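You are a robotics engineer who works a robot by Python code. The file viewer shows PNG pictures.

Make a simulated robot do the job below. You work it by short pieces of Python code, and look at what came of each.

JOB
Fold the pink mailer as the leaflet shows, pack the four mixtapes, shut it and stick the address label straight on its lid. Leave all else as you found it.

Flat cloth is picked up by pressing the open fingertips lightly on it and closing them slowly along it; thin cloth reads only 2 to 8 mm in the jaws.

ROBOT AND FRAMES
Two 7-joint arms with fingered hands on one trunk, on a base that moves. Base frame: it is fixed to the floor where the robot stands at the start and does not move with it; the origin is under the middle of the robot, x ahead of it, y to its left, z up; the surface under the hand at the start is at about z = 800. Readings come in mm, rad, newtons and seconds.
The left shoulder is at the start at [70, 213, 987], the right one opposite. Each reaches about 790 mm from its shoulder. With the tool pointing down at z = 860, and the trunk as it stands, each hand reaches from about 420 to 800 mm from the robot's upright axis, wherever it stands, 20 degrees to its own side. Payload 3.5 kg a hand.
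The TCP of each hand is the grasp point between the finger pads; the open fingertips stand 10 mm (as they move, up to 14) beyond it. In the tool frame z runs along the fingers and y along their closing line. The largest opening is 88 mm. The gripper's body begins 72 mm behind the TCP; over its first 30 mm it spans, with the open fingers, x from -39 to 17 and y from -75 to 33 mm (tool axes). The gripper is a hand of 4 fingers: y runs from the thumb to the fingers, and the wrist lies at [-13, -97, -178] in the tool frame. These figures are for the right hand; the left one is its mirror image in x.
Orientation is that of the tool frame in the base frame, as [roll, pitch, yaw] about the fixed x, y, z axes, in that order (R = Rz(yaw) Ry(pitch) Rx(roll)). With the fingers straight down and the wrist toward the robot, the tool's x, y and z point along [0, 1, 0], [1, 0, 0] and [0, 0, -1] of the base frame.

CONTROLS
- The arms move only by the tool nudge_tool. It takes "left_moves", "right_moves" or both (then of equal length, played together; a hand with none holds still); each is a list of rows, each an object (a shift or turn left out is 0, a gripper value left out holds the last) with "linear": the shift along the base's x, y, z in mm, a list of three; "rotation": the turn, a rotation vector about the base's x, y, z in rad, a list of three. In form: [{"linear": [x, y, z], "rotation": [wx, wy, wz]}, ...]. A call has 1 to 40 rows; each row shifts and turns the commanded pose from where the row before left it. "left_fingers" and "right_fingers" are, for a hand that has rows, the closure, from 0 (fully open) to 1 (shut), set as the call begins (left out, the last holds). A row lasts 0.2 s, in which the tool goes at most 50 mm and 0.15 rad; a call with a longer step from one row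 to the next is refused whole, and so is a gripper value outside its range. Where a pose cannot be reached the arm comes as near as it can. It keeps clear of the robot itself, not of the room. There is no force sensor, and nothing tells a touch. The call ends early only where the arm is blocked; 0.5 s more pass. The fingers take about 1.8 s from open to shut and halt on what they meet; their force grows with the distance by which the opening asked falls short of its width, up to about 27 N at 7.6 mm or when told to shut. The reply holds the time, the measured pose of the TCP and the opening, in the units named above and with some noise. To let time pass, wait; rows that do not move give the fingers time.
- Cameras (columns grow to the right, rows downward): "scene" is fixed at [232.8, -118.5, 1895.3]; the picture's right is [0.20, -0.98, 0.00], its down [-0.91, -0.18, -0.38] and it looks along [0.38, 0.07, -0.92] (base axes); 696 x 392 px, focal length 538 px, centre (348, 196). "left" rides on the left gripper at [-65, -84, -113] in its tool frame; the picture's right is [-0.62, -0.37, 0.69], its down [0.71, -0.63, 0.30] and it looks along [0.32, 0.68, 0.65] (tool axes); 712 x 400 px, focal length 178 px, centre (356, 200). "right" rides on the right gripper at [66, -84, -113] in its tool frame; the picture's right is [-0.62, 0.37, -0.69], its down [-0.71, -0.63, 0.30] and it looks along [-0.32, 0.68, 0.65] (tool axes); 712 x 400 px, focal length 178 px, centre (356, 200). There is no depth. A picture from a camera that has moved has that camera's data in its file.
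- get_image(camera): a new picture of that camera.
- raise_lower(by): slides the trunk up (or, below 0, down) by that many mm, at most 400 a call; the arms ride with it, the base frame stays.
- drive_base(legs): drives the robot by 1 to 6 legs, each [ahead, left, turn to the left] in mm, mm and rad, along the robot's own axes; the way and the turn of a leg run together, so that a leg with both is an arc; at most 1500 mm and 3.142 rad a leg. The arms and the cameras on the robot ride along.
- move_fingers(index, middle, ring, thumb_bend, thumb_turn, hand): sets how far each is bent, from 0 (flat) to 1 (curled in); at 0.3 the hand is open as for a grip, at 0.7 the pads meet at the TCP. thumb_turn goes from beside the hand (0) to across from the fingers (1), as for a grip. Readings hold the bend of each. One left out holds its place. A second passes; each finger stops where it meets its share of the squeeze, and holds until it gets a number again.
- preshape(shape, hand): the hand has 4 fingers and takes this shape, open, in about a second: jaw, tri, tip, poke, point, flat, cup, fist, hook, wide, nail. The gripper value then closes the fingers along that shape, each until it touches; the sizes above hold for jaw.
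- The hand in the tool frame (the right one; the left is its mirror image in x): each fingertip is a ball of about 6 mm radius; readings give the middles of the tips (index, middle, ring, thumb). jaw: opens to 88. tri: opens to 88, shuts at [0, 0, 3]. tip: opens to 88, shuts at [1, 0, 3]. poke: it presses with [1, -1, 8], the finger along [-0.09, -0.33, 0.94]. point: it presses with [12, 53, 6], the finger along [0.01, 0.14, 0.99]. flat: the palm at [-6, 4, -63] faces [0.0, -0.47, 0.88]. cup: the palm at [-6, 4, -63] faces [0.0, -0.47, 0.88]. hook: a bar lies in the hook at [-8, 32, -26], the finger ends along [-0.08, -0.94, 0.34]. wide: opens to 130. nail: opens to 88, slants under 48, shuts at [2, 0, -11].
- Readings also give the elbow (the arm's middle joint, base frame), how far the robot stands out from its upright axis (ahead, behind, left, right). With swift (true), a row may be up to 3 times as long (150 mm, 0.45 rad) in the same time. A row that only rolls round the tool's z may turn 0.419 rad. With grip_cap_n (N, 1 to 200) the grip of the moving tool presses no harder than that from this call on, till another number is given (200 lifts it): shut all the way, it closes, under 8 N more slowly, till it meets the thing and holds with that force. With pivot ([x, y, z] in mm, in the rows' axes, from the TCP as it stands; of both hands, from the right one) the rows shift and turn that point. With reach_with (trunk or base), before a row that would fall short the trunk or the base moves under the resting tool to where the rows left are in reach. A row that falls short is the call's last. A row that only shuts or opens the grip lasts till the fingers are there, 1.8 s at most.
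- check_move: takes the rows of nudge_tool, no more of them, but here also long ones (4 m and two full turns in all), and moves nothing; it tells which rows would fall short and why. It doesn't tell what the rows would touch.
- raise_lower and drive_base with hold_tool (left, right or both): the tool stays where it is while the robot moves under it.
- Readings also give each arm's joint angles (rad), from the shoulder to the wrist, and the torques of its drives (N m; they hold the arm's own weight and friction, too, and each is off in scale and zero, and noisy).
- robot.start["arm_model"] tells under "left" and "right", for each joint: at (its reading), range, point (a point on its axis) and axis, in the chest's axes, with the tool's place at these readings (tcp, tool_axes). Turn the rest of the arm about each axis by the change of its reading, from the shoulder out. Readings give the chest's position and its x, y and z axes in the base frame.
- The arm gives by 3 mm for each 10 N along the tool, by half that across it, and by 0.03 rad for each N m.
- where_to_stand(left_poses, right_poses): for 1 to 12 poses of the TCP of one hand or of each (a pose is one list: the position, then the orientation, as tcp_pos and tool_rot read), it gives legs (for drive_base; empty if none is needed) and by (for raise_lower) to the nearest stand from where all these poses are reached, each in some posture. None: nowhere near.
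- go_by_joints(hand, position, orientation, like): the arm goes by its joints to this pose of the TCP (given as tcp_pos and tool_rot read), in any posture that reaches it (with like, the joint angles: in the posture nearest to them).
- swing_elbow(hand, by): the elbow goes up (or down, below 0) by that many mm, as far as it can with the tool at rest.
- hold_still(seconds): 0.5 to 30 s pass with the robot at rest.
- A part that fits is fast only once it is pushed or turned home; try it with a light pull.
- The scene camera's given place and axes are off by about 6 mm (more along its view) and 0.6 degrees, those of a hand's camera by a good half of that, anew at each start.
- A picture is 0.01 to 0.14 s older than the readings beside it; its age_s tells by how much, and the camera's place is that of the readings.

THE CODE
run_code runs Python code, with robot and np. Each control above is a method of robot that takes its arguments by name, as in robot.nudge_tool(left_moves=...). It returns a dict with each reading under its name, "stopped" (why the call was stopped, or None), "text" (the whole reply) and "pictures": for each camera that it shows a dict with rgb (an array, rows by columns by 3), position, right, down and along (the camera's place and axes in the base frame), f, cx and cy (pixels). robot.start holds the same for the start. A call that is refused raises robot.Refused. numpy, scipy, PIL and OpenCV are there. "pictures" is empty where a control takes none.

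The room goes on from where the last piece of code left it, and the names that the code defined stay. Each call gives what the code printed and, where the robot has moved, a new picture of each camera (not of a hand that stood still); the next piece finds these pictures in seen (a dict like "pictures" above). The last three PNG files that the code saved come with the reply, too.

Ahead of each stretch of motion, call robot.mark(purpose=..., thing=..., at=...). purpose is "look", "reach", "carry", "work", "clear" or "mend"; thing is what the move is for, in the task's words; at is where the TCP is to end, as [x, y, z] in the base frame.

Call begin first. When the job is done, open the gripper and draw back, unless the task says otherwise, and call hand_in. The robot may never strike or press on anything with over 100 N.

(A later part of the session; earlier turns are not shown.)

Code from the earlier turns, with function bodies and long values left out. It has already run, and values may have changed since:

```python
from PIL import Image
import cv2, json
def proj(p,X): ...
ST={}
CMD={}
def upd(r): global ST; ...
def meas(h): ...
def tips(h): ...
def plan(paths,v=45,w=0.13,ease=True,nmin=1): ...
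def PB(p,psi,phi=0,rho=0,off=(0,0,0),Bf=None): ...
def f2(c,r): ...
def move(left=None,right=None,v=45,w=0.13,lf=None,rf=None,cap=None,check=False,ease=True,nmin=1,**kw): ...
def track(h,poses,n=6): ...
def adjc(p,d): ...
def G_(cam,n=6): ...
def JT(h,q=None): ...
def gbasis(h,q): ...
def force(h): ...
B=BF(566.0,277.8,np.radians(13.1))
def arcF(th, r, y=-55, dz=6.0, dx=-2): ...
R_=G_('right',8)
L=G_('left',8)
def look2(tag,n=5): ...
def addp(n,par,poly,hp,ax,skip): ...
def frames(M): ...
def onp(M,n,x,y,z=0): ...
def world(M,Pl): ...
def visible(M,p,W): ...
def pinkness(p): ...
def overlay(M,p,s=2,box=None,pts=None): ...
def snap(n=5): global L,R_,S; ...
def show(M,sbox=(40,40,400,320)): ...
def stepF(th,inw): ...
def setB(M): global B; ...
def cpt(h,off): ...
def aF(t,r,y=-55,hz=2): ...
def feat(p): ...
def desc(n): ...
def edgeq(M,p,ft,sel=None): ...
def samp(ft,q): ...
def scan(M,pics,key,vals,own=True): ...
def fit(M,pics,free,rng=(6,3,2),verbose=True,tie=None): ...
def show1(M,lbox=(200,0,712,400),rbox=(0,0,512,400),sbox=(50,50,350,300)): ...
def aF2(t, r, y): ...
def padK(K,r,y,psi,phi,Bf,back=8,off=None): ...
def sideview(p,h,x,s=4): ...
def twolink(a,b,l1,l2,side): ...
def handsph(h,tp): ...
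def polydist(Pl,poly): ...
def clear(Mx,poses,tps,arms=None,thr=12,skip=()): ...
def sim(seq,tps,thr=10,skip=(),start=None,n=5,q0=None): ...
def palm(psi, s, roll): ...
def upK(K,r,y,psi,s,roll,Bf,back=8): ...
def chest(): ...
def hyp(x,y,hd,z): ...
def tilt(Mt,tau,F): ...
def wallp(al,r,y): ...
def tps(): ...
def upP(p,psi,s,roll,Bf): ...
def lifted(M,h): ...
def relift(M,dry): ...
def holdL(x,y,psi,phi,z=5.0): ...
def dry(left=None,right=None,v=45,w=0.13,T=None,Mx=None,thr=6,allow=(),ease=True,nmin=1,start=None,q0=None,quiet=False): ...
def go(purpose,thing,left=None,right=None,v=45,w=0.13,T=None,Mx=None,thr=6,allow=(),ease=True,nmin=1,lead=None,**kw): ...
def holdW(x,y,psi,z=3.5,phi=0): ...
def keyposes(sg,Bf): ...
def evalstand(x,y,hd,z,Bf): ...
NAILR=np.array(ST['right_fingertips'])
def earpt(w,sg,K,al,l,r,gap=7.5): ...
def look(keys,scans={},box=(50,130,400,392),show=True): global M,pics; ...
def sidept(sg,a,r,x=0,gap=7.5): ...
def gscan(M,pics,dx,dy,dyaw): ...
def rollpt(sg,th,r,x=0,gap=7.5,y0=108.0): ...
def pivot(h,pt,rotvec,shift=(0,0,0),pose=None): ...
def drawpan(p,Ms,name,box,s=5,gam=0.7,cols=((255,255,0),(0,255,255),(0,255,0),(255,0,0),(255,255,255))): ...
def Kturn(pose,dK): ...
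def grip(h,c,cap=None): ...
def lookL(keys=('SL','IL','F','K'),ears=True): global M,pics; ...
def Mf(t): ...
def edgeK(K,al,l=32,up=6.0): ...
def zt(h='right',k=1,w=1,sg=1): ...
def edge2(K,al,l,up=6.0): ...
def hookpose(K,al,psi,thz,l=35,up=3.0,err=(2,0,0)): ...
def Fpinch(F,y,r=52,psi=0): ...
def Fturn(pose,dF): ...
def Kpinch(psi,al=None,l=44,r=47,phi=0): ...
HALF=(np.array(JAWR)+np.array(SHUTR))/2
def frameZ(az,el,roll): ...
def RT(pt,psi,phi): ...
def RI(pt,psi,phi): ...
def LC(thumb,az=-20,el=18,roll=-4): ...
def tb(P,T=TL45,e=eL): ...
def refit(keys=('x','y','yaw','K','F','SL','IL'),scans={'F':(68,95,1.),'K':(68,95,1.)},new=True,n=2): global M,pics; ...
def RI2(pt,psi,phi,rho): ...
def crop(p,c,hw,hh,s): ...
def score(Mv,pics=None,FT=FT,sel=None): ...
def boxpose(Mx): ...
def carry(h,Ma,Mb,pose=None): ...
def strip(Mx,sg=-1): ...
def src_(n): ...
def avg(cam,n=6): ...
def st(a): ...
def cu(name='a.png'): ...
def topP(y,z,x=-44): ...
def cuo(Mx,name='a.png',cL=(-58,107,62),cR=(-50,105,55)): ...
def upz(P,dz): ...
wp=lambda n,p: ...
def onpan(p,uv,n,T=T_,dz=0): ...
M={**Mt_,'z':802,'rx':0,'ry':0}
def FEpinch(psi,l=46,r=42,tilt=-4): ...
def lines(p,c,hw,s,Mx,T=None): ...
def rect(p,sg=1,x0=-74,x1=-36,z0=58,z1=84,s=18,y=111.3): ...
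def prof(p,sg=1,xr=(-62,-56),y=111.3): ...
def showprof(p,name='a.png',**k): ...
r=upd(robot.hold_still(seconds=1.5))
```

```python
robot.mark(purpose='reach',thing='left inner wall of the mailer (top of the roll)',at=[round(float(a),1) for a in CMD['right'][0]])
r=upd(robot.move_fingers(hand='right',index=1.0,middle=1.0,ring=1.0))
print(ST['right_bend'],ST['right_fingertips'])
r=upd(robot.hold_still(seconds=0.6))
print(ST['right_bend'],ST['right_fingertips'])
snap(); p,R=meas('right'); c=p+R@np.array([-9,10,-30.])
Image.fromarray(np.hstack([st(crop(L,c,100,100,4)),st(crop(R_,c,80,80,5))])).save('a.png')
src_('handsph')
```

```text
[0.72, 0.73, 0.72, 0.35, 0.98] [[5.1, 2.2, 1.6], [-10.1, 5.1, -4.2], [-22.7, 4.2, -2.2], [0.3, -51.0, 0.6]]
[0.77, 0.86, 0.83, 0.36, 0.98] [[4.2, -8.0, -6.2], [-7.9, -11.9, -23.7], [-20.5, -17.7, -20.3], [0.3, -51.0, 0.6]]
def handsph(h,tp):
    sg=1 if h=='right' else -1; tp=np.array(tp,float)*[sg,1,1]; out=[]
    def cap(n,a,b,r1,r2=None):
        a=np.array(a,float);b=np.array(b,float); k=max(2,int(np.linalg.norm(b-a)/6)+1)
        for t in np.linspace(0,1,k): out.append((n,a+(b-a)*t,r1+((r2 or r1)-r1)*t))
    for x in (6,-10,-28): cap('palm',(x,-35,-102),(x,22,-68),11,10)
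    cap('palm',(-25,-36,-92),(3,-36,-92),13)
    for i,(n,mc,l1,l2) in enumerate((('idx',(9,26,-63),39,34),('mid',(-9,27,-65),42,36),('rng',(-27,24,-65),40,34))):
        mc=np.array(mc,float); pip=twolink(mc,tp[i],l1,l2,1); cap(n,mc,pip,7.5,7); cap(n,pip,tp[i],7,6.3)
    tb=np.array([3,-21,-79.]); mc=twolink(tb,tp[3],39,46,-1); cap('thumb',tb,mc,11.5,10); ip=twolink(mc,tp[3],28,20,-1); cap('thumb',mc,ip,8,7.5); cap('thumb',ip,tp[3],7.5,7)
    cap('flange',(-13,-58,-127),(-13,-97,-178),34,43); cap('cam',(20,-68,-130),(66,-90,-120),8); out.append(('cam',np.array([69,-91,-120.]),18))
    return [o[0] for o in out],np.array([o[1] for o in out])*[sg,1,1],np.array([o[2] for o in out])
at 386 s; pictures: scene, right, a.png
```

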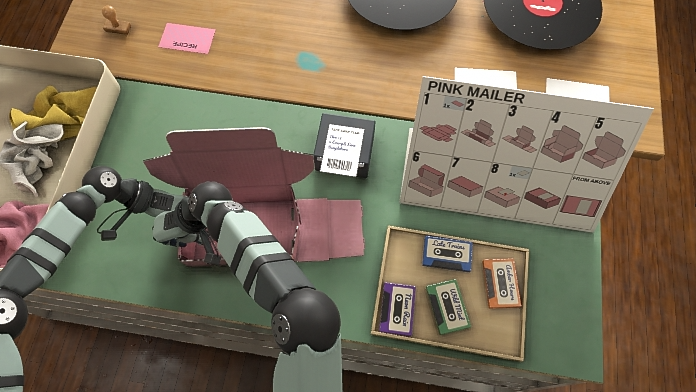

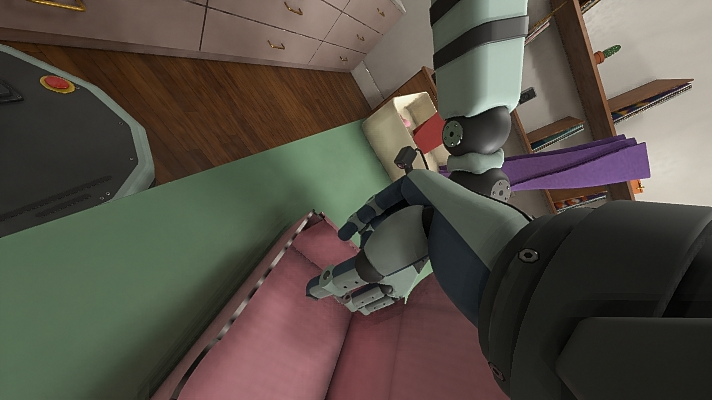

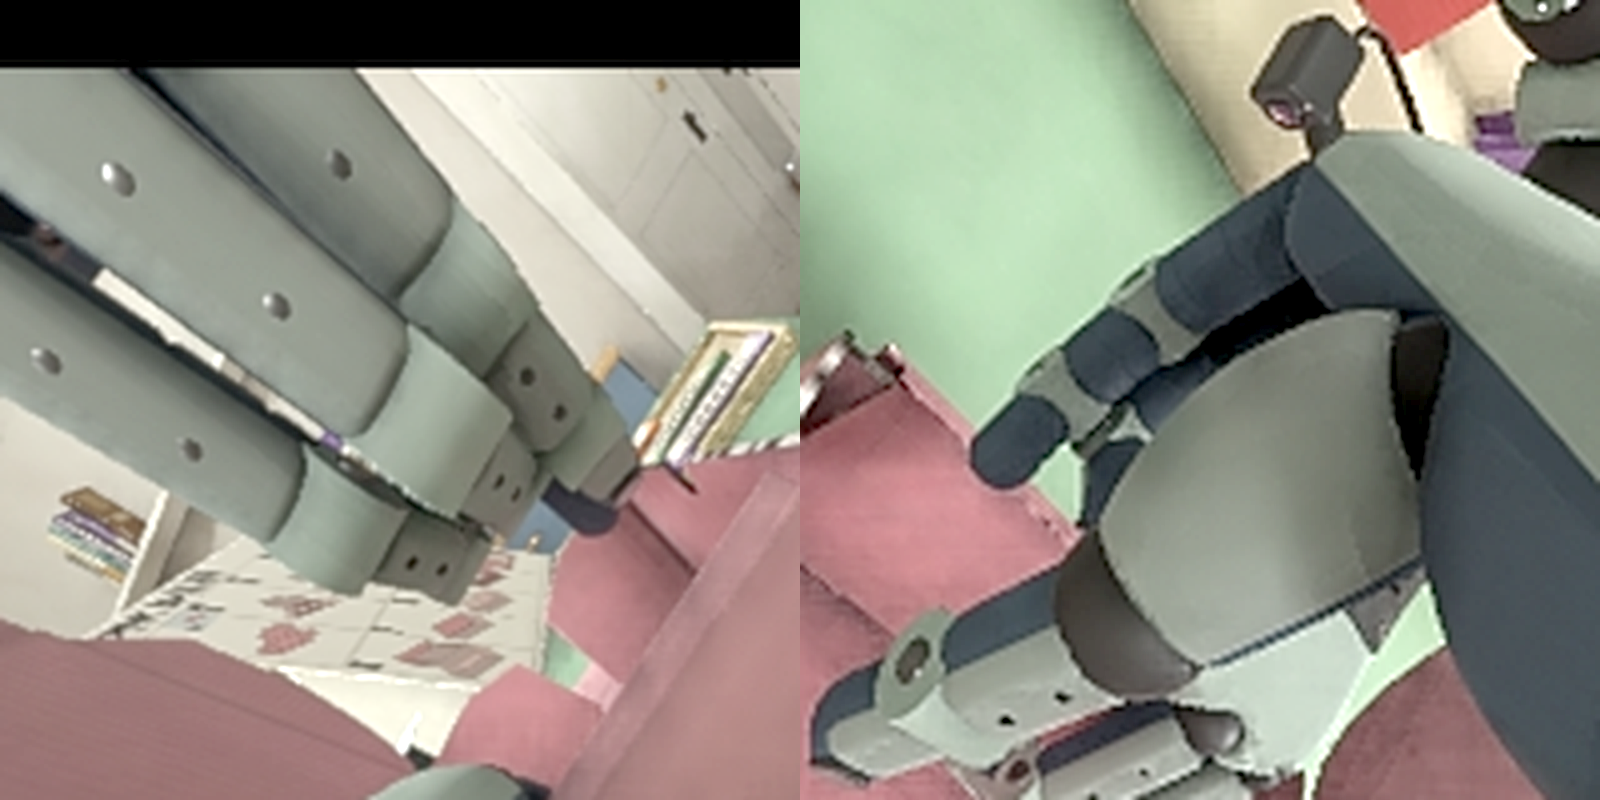

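```python
r=upd(robot.hold_still(seconds=1.2))
print(ST['right_bend'],ST['right_fingertips'])
snap(); p,R=meas('right'); c=p+R@np.array([-9,10,-30.])
def handov(cam,h,c,hw,s,parts=('idx','mid','rng')):
    u=proj(cam,np.array([c]))[0]; o=np.array([int(u[0]-hw),int(u[1]-hw)]); a=st(crop(cam,c,hw,hw,s)).copy()
    nm,cc,rr=handsph(h,ST[h+'_fingertips']); p,R=meas(h); W=p+cc@R.T
    for n,w in zip(nm,W):
        if n in parts: cv2.circle(a,tuple(int(v) for v in (proj(cam,w[None])[0]-o)*s),3,(255,255,0),-1)
    return a
Image.fromarray(np.hstack([handov(L,'right',c,100,4),handov(R_,'right',c,80,5,('idx',))])).save('a.png')
```

```text
[0.85, 0.98, 0.93, 0.35, 1.0] [[3.1, -14.7, -22.4], [-7.9, -8.8, -45.4], [-20.0, -16.9, -42.1], [0.3, -51.0, 0.6]]
at 387 s; pictures: scene, a.png
```

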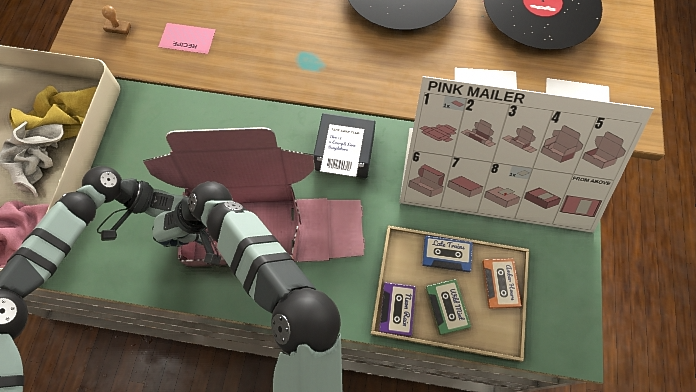

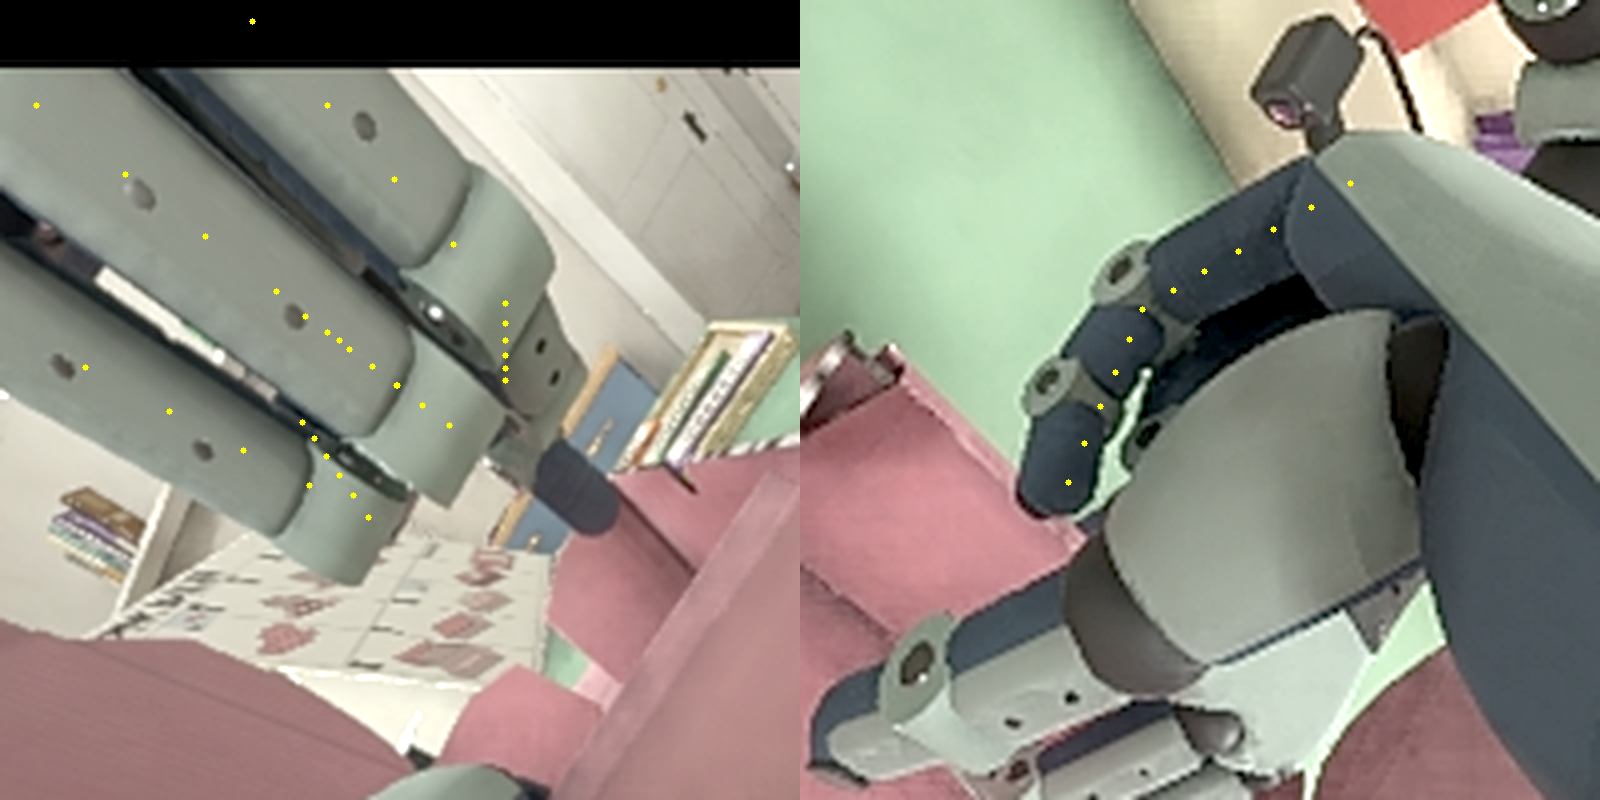

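```python
p,R=meas('right'); c=p+R@np.array([-9,10,-30.])
def tray(cam,px,hw,s):
    u=proj(cam,np.array([c]))[0]; o=np.array([int(u[0]-hw),int(u[1]-hw)]); uv=o+np.array(px)/s
    d=np.array(cam['along'])+(uv[0]-cam['cx'])/cam['f']*np.array(cam['right'])+(uv[1]-cam['cy'])/cam['f']*np.array(cam['down'])
    return (np.array(cam['position'])-p)@R,d@R
def atx(o,d,x): return (o+d*(x-o[0])/d[0]).round(1)
def aty(o,d,y): return (o+d*(y-o[1])/d[1]).round(1)
for nm,px in (('idxPIP',(320,270)),('idxDIP',(245,380)),('midDIP',(350,437))):
    o,d=tray(R_,px,80,5); print(nm,[atx(o,d,x).tolist() for x in ((11,13,15) if nm[0]=='i' else (-4,-2,0))])
for nm,px in (('idxPIP',(442,320)),('midPIP',(375,480)),('mid low',(475,470)),('ring low',(385,555)),('idx low',(560,420))):
    o,d=tray(L,px,100,4); print(nm,[aty(o,d,y).tolist() for y in (0,10,15,20,25)])
```

```text
idxPIP [[11.0, 25.1, -21.3], [13.0, 21.1, -24.7], [15.0, 17.0, -28.1]]
idxDIP [[11.0, 0.2, -16.6], [13.0, -3.0, -20.1], [15.0, -6.1, -23.7]]
midDIP [[-4.0, -0.9, -26.7], [-2.0, -3.3, -29.1], [0.0, -5.7, -31.6]]
idxPIP [[2.1, 0.0, -31.3], [1.0, 10.0, -30.1], [0.4, 15.0, -29.5], [-0.1, 20.0, -28.9], [-0.7, 25.0, -28.3]]
midPIP [[-19.6, 0.0, -29.3], [-18.9, 10.0, -28.3], [-18.5, 15.0, -27.8], [-18.2, 20.0, -27.3], [-17.8, 25.0, -26.8]]
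mid low [[-10.3, 0.0, -19.7], [-10.4, 10.0, -19.5], [-10.4, 15.0, -19.4], [-10.5, 20.0, -19.3], [-10.5, 25.0, -19.2]]
ring low [[-27.4, 0.0, -24.0], [-26.1, 10.0, -23.4], [-25.4, 15.0, -23.2], [-24.7, 20.0, -22.9], [-24.0, 25.0, -22.6]]
idx low [[2.3, 0.0, -13.8], [1.2, 10.0, -14.1], [0.6, 15.0, -14.2], [0.1, 20.0, -14.4], [-0.5, 25.0, -14.5]]
at 387 s; pictures: none, as the robot has not moved
```

```python
KN=np.array([-2,12,-18.3])
def knP(y,z,x=-43,phi=14): return PB(np.array((x,y,z))-np.array((1.3,.5,-1.1)),88,phi,off=KN)
FISTR=np.array([[3,-10,-40],[-8,-8.8,-45.4],[-20,-12,-45],[0.3,-51,0.6]])
go('work','left inner wall of the mailer (top down)',right=[knP(107,86),knP(107,78)],T={'right':FISTR},v=12,w=0.08)
print(force('right')[0],ST['right_bend'],ST['right_fingertips'])
snap(); Image.fromarray(np.hstack([st(crop(L,B.w((-45,107,75)),50,50,8)),st(crop(R_,B.w((-45,107,70)),50,50,8))])).save('a.png')
```

```text
5 rows; margins {'right': (0.48, 1)} end q {'r': [1.9, 0.2, 0.8, 1.3, -0.1, -0.7, -1.4]} 
  BAD {} 
  near {'r.mid/TL': (3, 5), 'l.palm/r.rng': (19, 5)}
5 rows; every row is in reach
[-0.   0.1 -0.7] [0.95, 1.0, 1.0, 0.35, 1.0] [[3.8, -10.7, -42.4], [-7.9, -5.9, -48.0], [-21.3, -7.9, -52.9], [0.3, -51.0, 0.6]]
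at 388 s; pictures: scene, right, a.png
```

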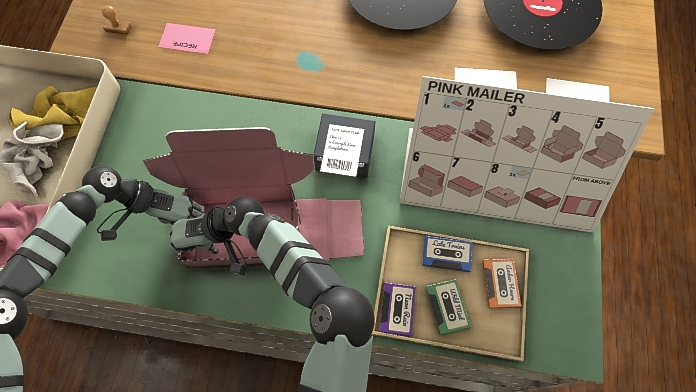

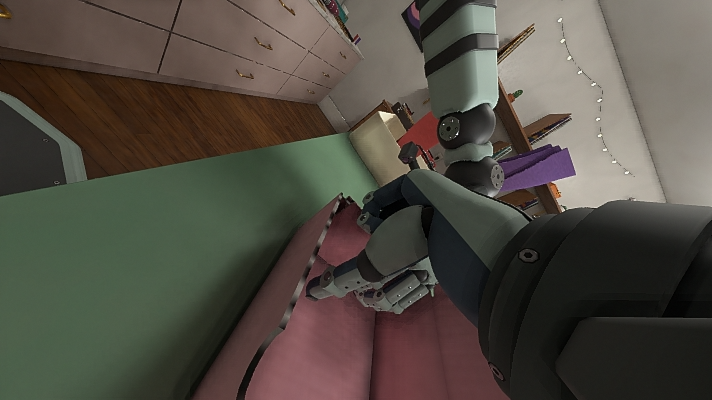

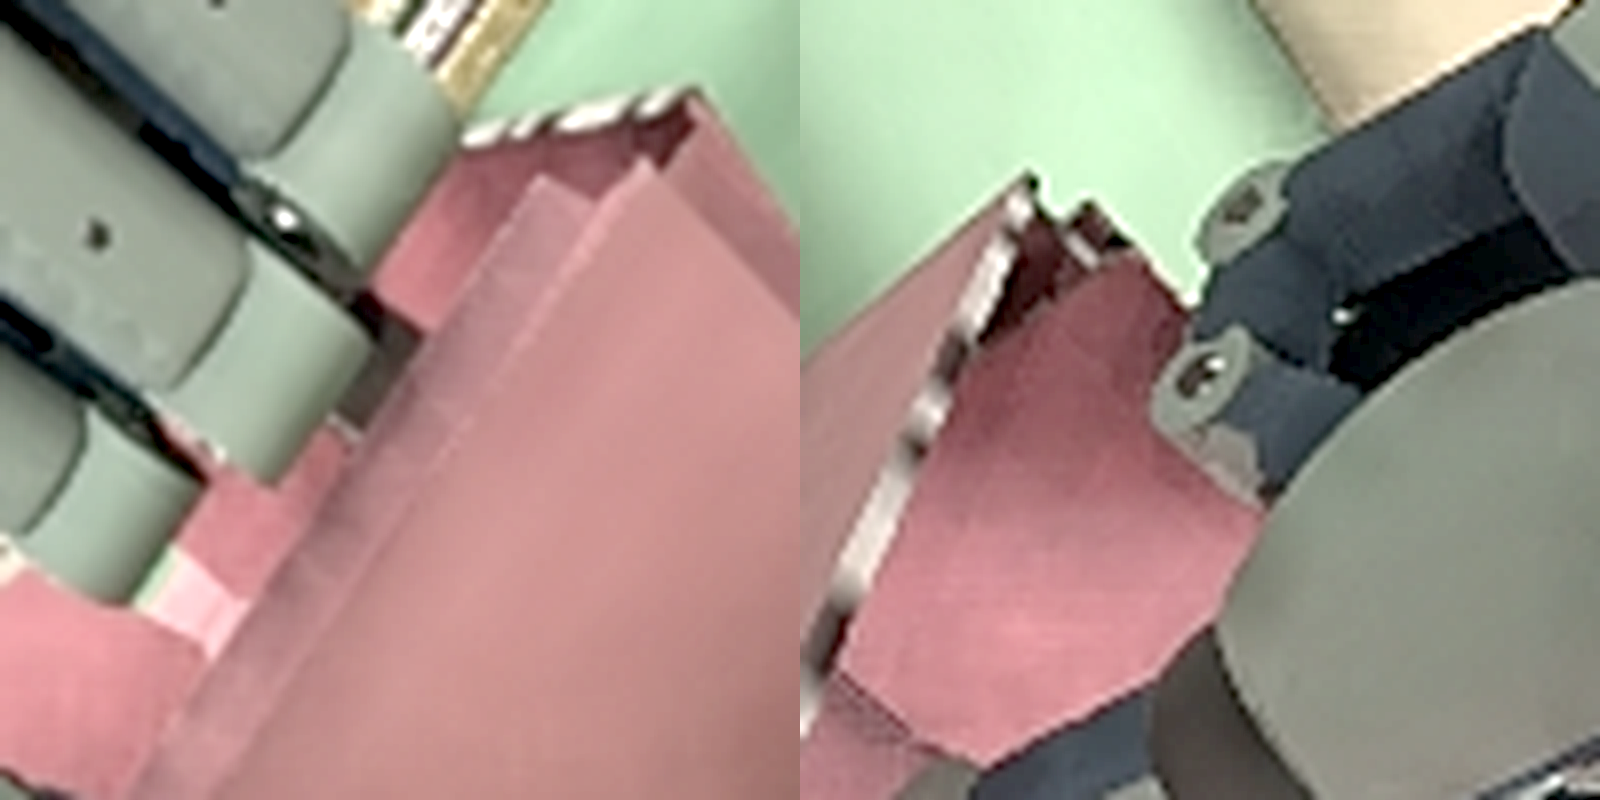

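```python
robot.mark(purpose='work',thing='left inner wall of the mailer (top down)',at=[round(float(a),1) for a in knP(107,52,phi=18)[0]])
move(right=[knP(107,73,phi=18),knP(107,52,phi=18)],v=8,w=0.08)
print(force('right')[0],ST['right_bend'],ST['right_fingertips'])
snap(10); showprof(L,'a.png')
Image.fromarray(np.hstack([st(crop(L,B.w((-45,107,75)),50,50,8)),st(crop(R_,B.w((-45,107,50)),50,50,8))])).save('b.png')
```

```text
[-3.5 -0.7 32. ] [1.0, 0.99, 1.0, 0.34, 1.0] [[4.3, -5.2, -47.6], [-7.8, -6.0, -47.0], [-21.3, -7.9, -52.9], [0.3, -51.0, 0.6]]
elev 17.6
at 390 s; pictures: scene, right, a.png, b.png
```

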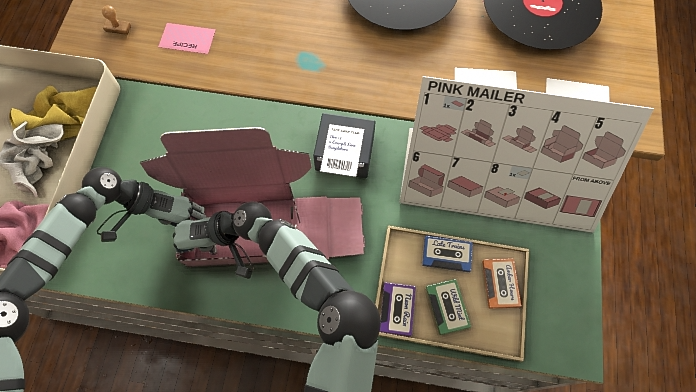

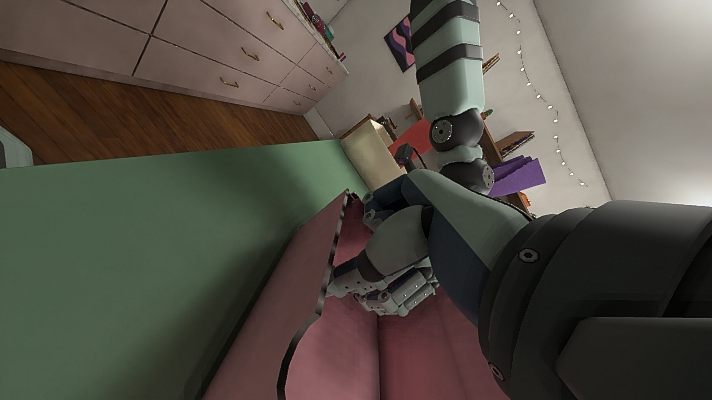

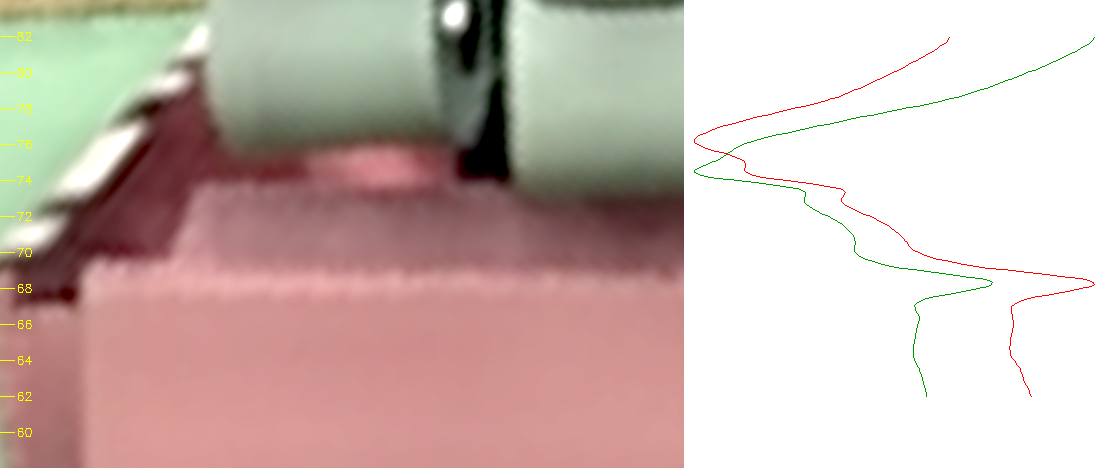

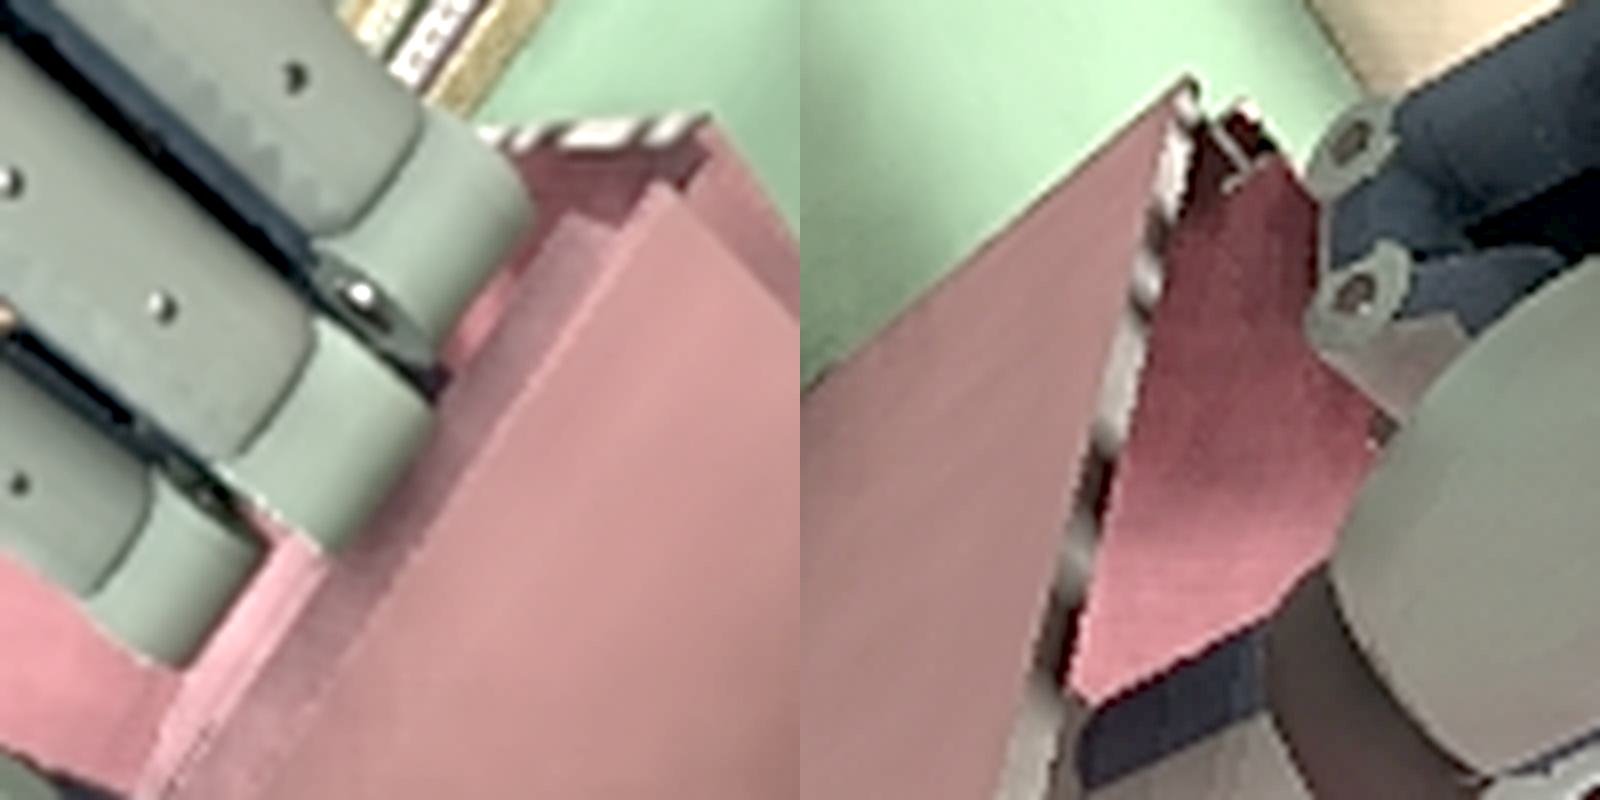

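```python
Lu=upz(CMD['left'],7)
robot.mark(purpose='reach',thing='left wall of the mailer',at=[round(float(a),1) for a in Lu[0]])
move(left=[Lu],v=5)
print(force('left')[0],B.l(tips('left')).round(1).tolist())
go('clear','left inner wall of the mailer',right=[knP(107,74,phi=18),knP(100,122,phi=10)],T={'right':FISTR},v=25)
r=upd(robot.preshape(shape='jaw',hand='right'))
M.update(TL=60,IL=112)
refit(keys=('x','y','yaw','K','F','SL','IL'),scans={'F':(78,98,1.),'K':(78,98,1.),'eKR':(55,95,2.),'eFR':(65,95,2.)})
print(ST['right_fingertips'],B.l(tips('right')).round(1).tolist())
Pk=Kpinch(90,l=48,r=42)
dry(right=[PB((-35,40,112),88,0),PB((10,-90,110),90,0),upz(Pk,42),Pk],T={'right':HALF})
```

```text
[-0.4  2.2  3.3] [[11.1, 93.0, 19.9], [24.4, 92.5, 19.7], [39.3, 92.3, 22.3], [20.7, 119.9, 14.8]]
4 rows; margins {'right': (0.59, 4)} end q {'r': [2.0, 0.2, 0.8, 1.3, -0.0, -0.8, -1.4]} 
  BAD {} 
  near {'r.rng/IL': (-8, 1), 'r.idx/TL': (-7, 1), 'r.mid/TL': (-7, 1), 'r.mid/IL': (-7, 1), 'r.rng/TL': (-6, 1), 'r.idx/IL': (-6, 1), 'r.idx/SL': (-5, 1), 'r.mid/SL': (-5, 1), 'r.mid/eFL': (-2, 1), 'r.idx/eFL': (-1, 1), 'r.rng/SL': (0, 1), 'r.rng/eFL': (2, 1), 'l.palm/r.rng': (17, 1)}
4 rows; every row is in reach
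fit {'x': '558.2±0.1', 'y': '171.6±0.2', 'yaw': '14.1±0.1', 'K': '82.9±0.1', 'F': '85.9±0.2', 'SL': '85.4±0.3', 'IL': '114.6±0.5'} n [236, 166, 154] med 0.46
[[5.2, 47.3, 2.3], [-9.1, 48.4, 4.2], [-22.7, 48.6, 0.6], [0.5, -48.7, 1.5]] [[-51.8, 137.4, 107.3], [-37.4, 138.4, 105.6], [-23.8, 137.6, 109.0], [-49.7, 42.6, 91.3]]
7 rows; margins {'right': (0.46, 7)} end q {'r': [1.7, 0.2, 0.6, 0.5, -0.1, -1.4, -1.6]} 
  BAD {} 
  near {'l.palm/r.rng': (20, 1)}
at 394 s; pictures: scene, right, left
```

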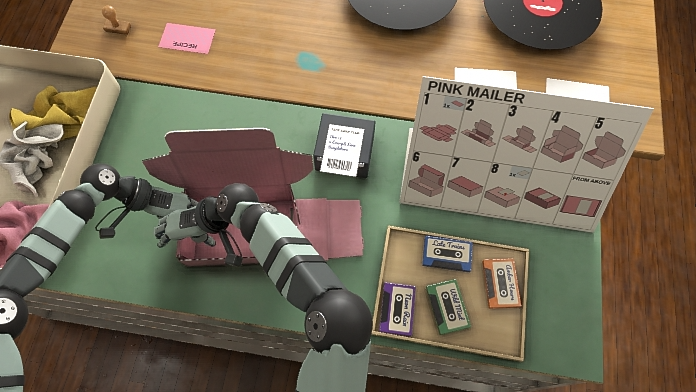

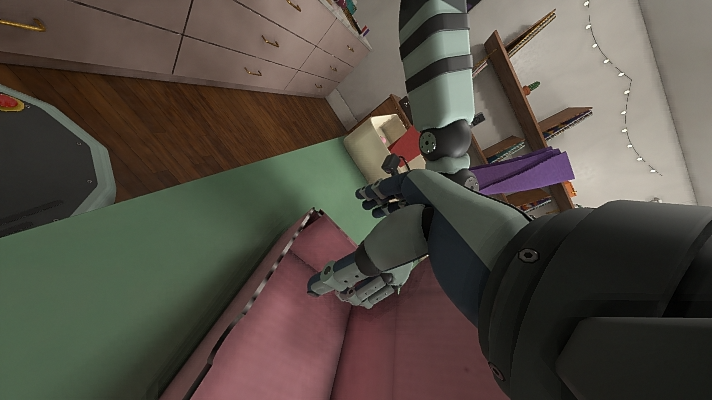

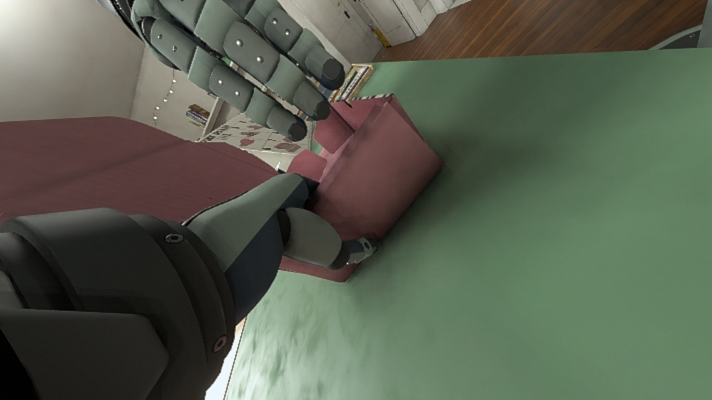

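```python
go('reach','back wall of the mailer (by its right ear)',right=[PB((-35,40,112),88,0),PB((10,-90,110),90,0),upz(Pk,42),Pk],T={'right':HALF},rf=0.55,cap=14,v=[45,45,45,25])
robot.mark(purpose='work',thing='back wall of the mailer',at=[round(float(a),1) for a in Kturn(Pk,15)[0]])
grip('right',1.0,14)
move(right=[Kturn(Pk,7),Kturn(Pk,15)],v=8,w=0.07)
M['K']=90
refit(keys=('x','y','yaw','K','F','SL','IL'),scans={'K':(80,98,1.),'F':(78,95,1.)})
print(force('right')[0],B.l(meas('right')[0]).round(1),B.l(CMD['right'][0]).round(1),ST['left_finger_gap'])
```

```text
8 rows; margins {'right': (0.46, 8)} end q {'r': [1.7, 0.2, 0.6, 0.5, -0.1, -1.4, -1.6]} 
  BAD {} 
  near {'l.palm/r.rng': (20, 1)}
8 rows; every row is in reach
fit {'x': '557.4±0.1', 'y': '172.2±0.1', 'yaw': '12.9±0.0', 'K': '91.0±0.1', 'F': '85.1±0.1', 'SL': '86.2±0.3', 'IL': '112.5±1.0'} n [293, 164, 228] med 0.53
[3.4 0.4 8.5] [  15.8 -113.8   37.5] [  18.5 -113.5   36. ] 16.0
at 400 s; pictures: scene, right
```

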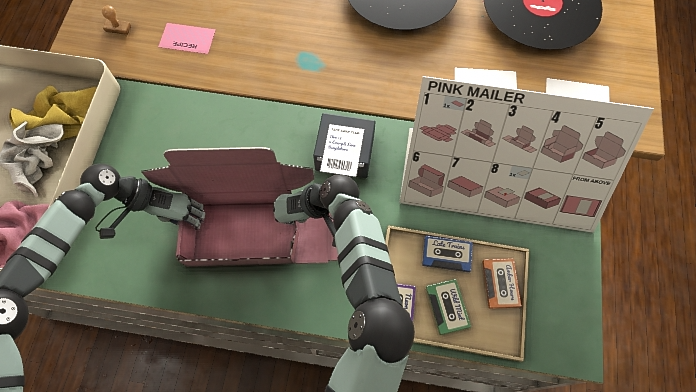

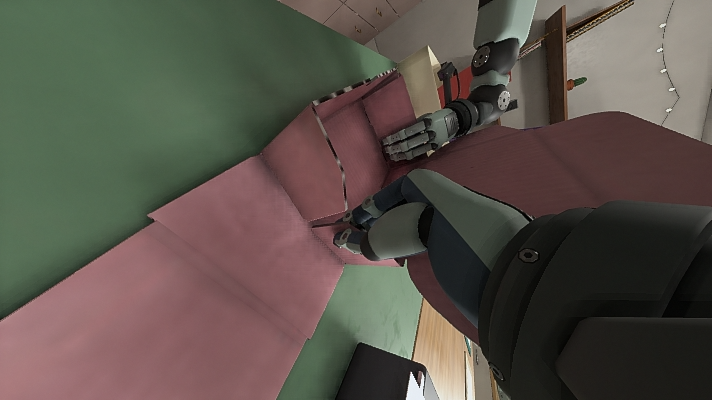

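```python
robot.mark(purpose='work',thing='left inner wall of the mailer (hold against the ears)',at=[round(float(a),1) for a in CMD['left'][0]])
grip('left',1.0,9)
print(ST['left_finger_gap'],B.l(tips('left')).round(1).tolist())
robot.mark(purpose='reach',thing='front wall of the mailer (by its right ear)',at=[round(float(a),1) for a in B.w((-24,-117,46))])
grip('right',0.6,200)
refit(keys=('x','y','yaw','K','F','SL','IL','eKR','eFR'),scans={'K':(80,98,1.),'F':(78,95,1.),'eKR':(55,95,2.),'eFR':(65,95,2.)})
Pf=FEpinch(82)
go('reach','front wall of the mailer (by its right ear)',right=[Pf],v=25)
robot.mark(purpose='work',thing='front wall of the mailer',at=[round(float(a),1) for a in Fturn(Pf,9)[0]])
grip('right',1.0,22)
P3_=upz(Fturn(Pf,8),-9)
move(right=[upz(Fturn(Pf,3),-5),P3_],v=6,w=0.06)
M['F']=89
refit(keys=('x','y','yaw','K','F','SL','IL'),scans={'F':(78,98,1.),'K':(80,98,1.)})
print(force('right')[0],B.l(meas('right')[0]).round(1),B.l(CMD['right'][0]).round(1))
print(ST['left_finger_gap'],B.l(tips('left')).round(1).tolist())
showprof(L,'a.png')
```

```text
13.9 [[12.1, 99.3, 17.2], [25.7, 98.4, 16.3], [40.8, 98.0, 19.9], [19.1, 116.8, 13.9]]
fit {'x': '552.9±0.1', 'y': '171.6±0.2', 'yaw': '10.3±0.0', 'K': '91.0±0.0', 'F': '85.2±0.1', 'SL': '90.6±0.3', 'IL': '118.0±0.5', 'eKR': '72.7±0.3', 'eFR': '78.1±0.5'} n [271, 189, 217] med 0.47
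3 rows; margins {'right': (0.8, 3)} end q {'r': [2.2, 0.5, 0.4, 1.5, -0.0, -0.7, -1.6]} 
  BAD {} 
  near {'r.thumb/eKR': (3, 1)}
3 rows; every row is in reach
fit {'x': '554.1±0.1', 'y': '171.2±0.2', 'yaw': '10.8±0.0', 'K': '90.9±0.0', 'F': '93.3±0.1', 'SL': '89.4±0.3', 'IL': '118.8±0.7'} n [279, 196, 257] med 0.47
[-6.1 -1.9 14.9] [ -26.  -117.6   35.9] [ -23.5 -117.5   31.4]
10.4 [[9.7, 99.4, 19.9], [24.9, 99.2, 19.6], [39.5, 97.9, 20.9], [18.2, 116.5, 16.1]]
elev 20.1
at 407 s; pictures: scene, right, left, a.png
```

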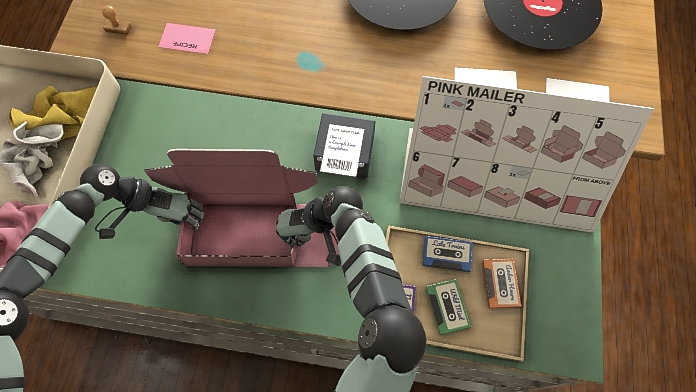

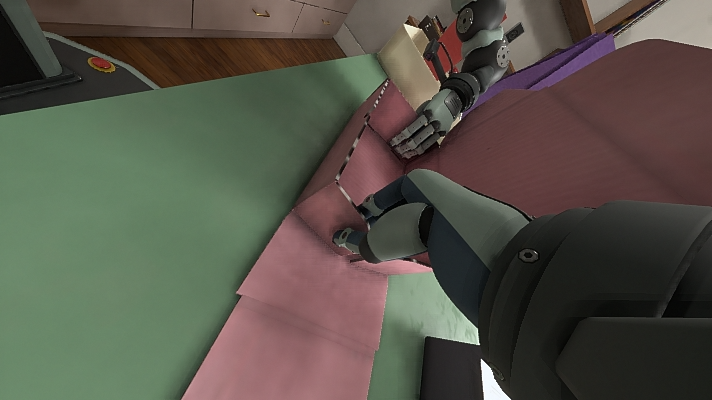

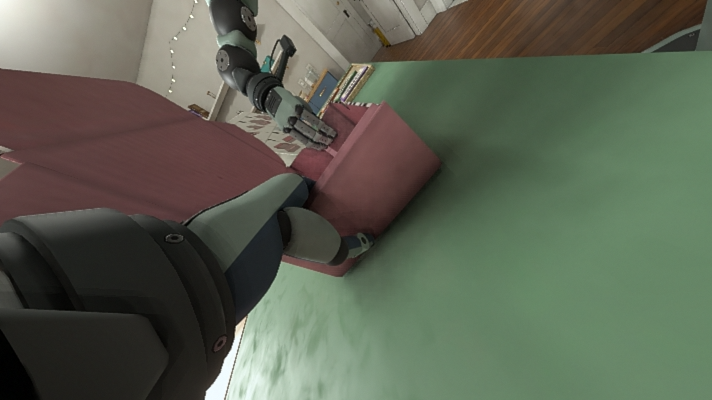

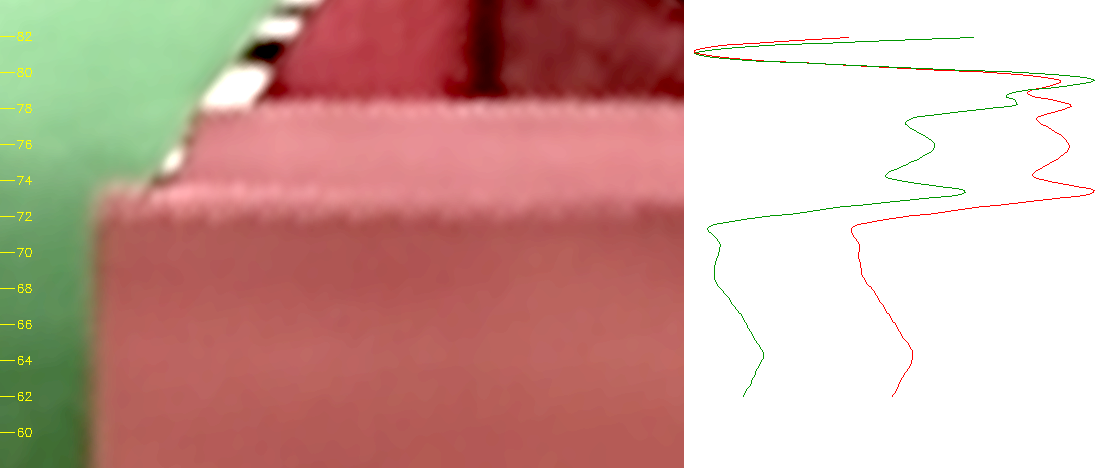

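```python
robot.mark(purpose='clear',thing='front right ear of the mailer',at=[round(float(a),1) for a in B.w((-30,-100,110))])
grip('right',0.55,200)
go('clear','front right ear of the mailer',right=[PB((-28,-112,80),84,0),PB((-35,-70,112),86,0)],v=35)
r=upd(robot.preshape(shape='nail',hand='right')); print(ST['right_fingertips'])
refit(keys=('x','y','yaw','K','F','SL','IL'),scans={'F':(78,98,1.),'K':(80,98,1.)})
KN2=np.array([-9,21,-16.5])
def kn2(y,z,x=-37,phi=7): return PB(np.array((x,y,z))-np.array((1.3,.5,-1.1)),88,phi,off=KN2)
go('reach','left inner wall of the mailer (top of the roll)',right=[kn2(40,122),kn2(100,112),kn2(105,79)],T={'right':NAILR},v=[45,45,25])
refit(keys=('x','y','yaw','K','F','SL','IL'),scans={'F':(78,98,1.),'K':(80,98,1.)})
print(force('right')[0],ST['right_fingertips'],ST['left_finger_gap'])
Image.fromarray(np.hstack([st(crop(L,B.w((-45,107,75)),50,50,8)),st(crop(R_,B.w((-45,107,50)),50,50,8))])).save('b.png')
```

```text
4 rows; margins {'right': (0.73, 4)} end q {'r': [2.2, 0.4, 0.5, 1.4, 0.0, -0.9, -1.5]} 
  BAD {} 
  near {}
4 rows; every row is in reach
[[0.4, 48.6, 2.7], [-8.2, -3.2, -36.6], [-20.6, -5.3, -43.0], [-0.2, -51.2, 1.2]]
fit {'x': '554.9±0.1', 'y': '172.0±0.1', 'yaw': '12.3±0.1', 'K': '90.4±0.0', 'F': '93.3±0.2', 'SL': '90.9±0.3', 'IL': '117.4±0.5'} n [200, 191, 305] med 0.48
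6 rows; margins {'right': (0.57, 6)} end q {'r': [2.0, 0.2, 0.7, 1.3, -0.0, -0.7, -1.4]} 
  BAD {} 
  near {'l.idx/r.rng': (19, 6), 'l.palm/r.rng': (21, 5)}
6 rows; every row is in reach
fit {'x': '553.1±0.1', 'y': '173.6±0.1', 'yaw': '11.2±0.1', 'K': '90.5±0.0', 'F': '91.0±0.2', 'SL': '92.0±0.3', 'IL': '117.8±0.5'} n [162, 147, 129] med 0.38
[ 0.2  1.4 -2.2] [[0.4, 48.6, 2.7], [-6.8, -2.8, -38.9], [-21.8, -6.3, -45.3], [-0.2, -51.2, 1.2]] 8.8
at 414 s; pictures: scene, right, b.png
```

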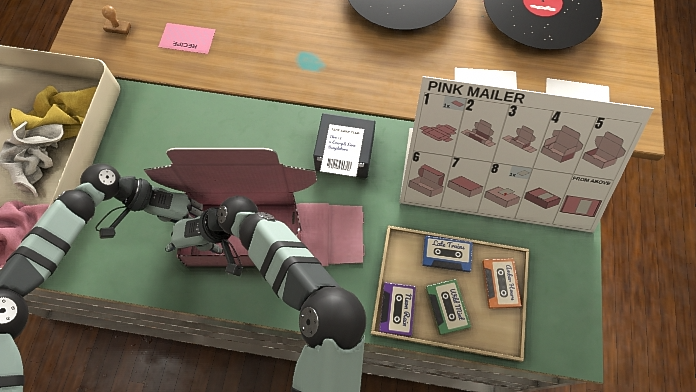

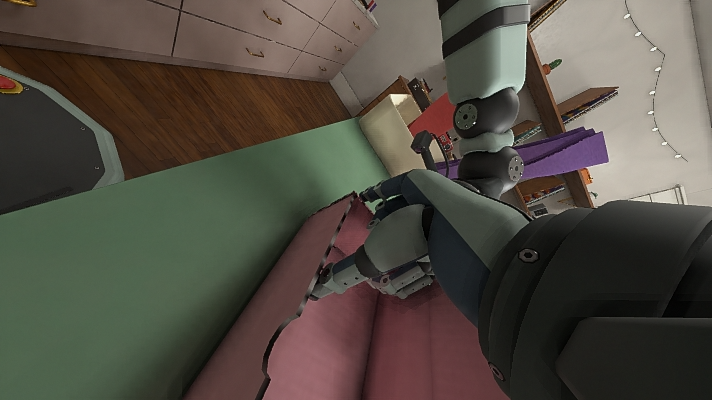

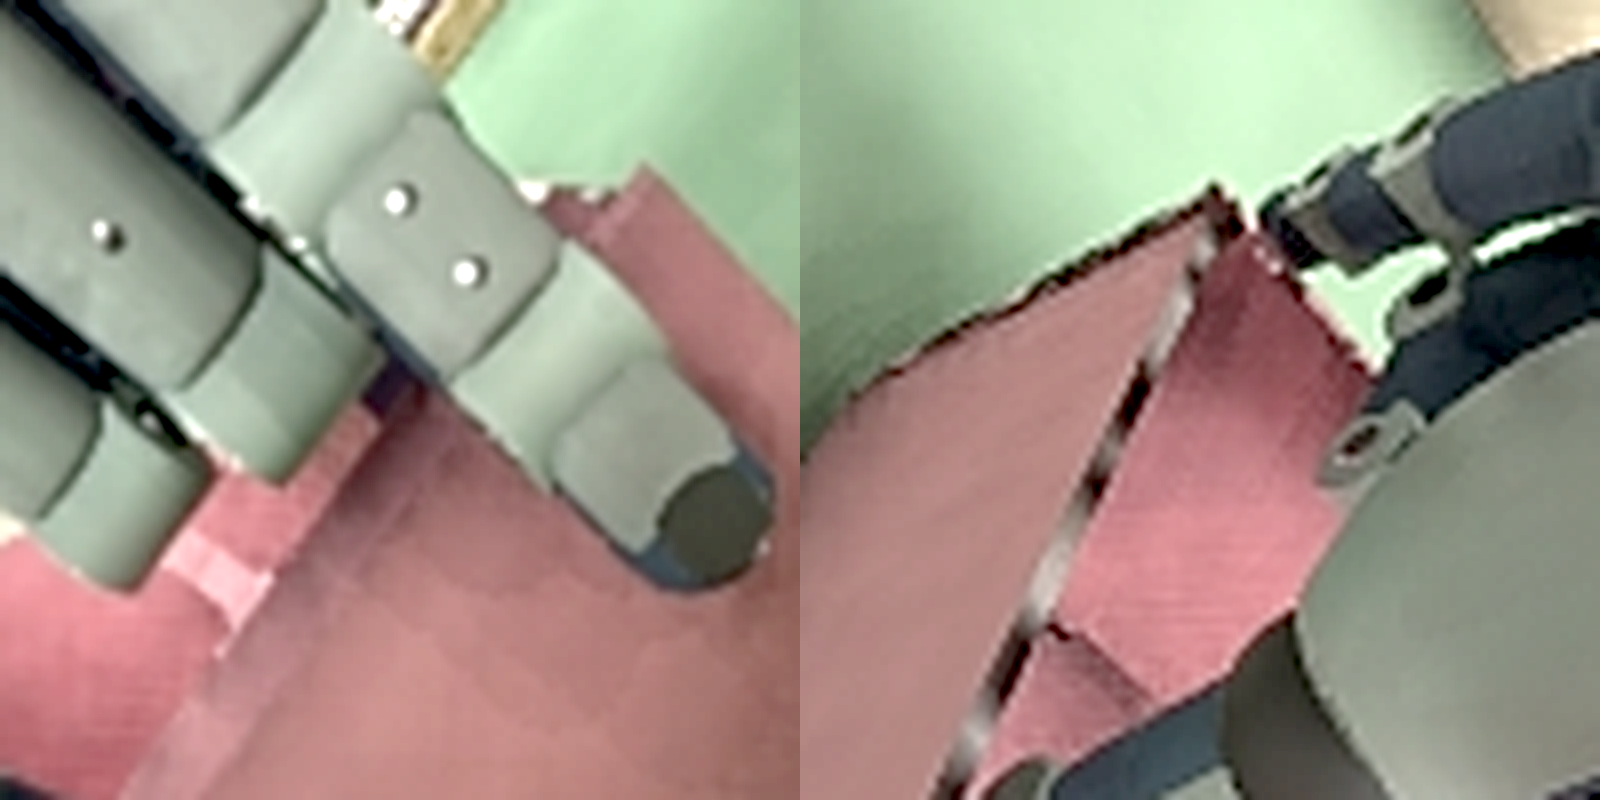

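```python
def showprof(p,name='a.png',xr=(-62,-56),x0=-74,sg=1):
    zs,v=prof(p,sg=sg,xr=xr); im=rect(p,sg=sg,x0=x0,x1=x0+38); H=im.shape[0]; pl=np.full((H,420,3),255,np.uint8)
    for ch,col in ((0,(255,0,0)),(1,(0,150,0))):
        w=v[:,ch]; w=(w-w.min())/(w.max()-w.min()); cv2.polylines(pl,[np.stack([10+w*400,(84-zs)*18],1).astype(np.int32)],False,col,1)
    return np.hstack([im,pl])
a0=showprof(L,xr=(-14,-8),x0=-36)
robot.mark(purpose='work',thing='left inner wall of the mailer (tabs into slots)',at=[round(float(a),1) for a in kn2(104,52)[0]])
Lc=CMD['left']
move(left=[Lc,upz(Lc,-5)],right=[kn2(104.5,73),kn2(104,52)],v=8)
print(force('right')[0],force('left')[0],ST['right_fingertips'],ST['left_finger_gap'],B.l(tips('left')).round(1).tolist())
snap(10); Image.fromarray(np.vstack([a0,showprof(L,xr=(-14,-8),x0=-36)])).save('a.png')
Image.fromarray(np.hstack([st(crop(L,B.w((-45,107,75)),50,50,8)),st(crop(R_,B.w((-45,107,50)),50,50,8))])).save('b.png')
```

```text
[-1.7 -0.6 29.5] [2.4 5.1 4.7] [[0.4, 48.6, 2.7], [-7.3, -2.8, -40.2], [-21.8, -6.3, -45.3], [-0.2, -51.2, 1.2]] 9.2 [[12.6, 97.3, 14.6], [28.4, 96.3, 14.2], [40.0, 95.6, 17.3], [18.9, 114.2, 12.3]]
at 415 s; pictures: scene, right, a.png, b.png
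```

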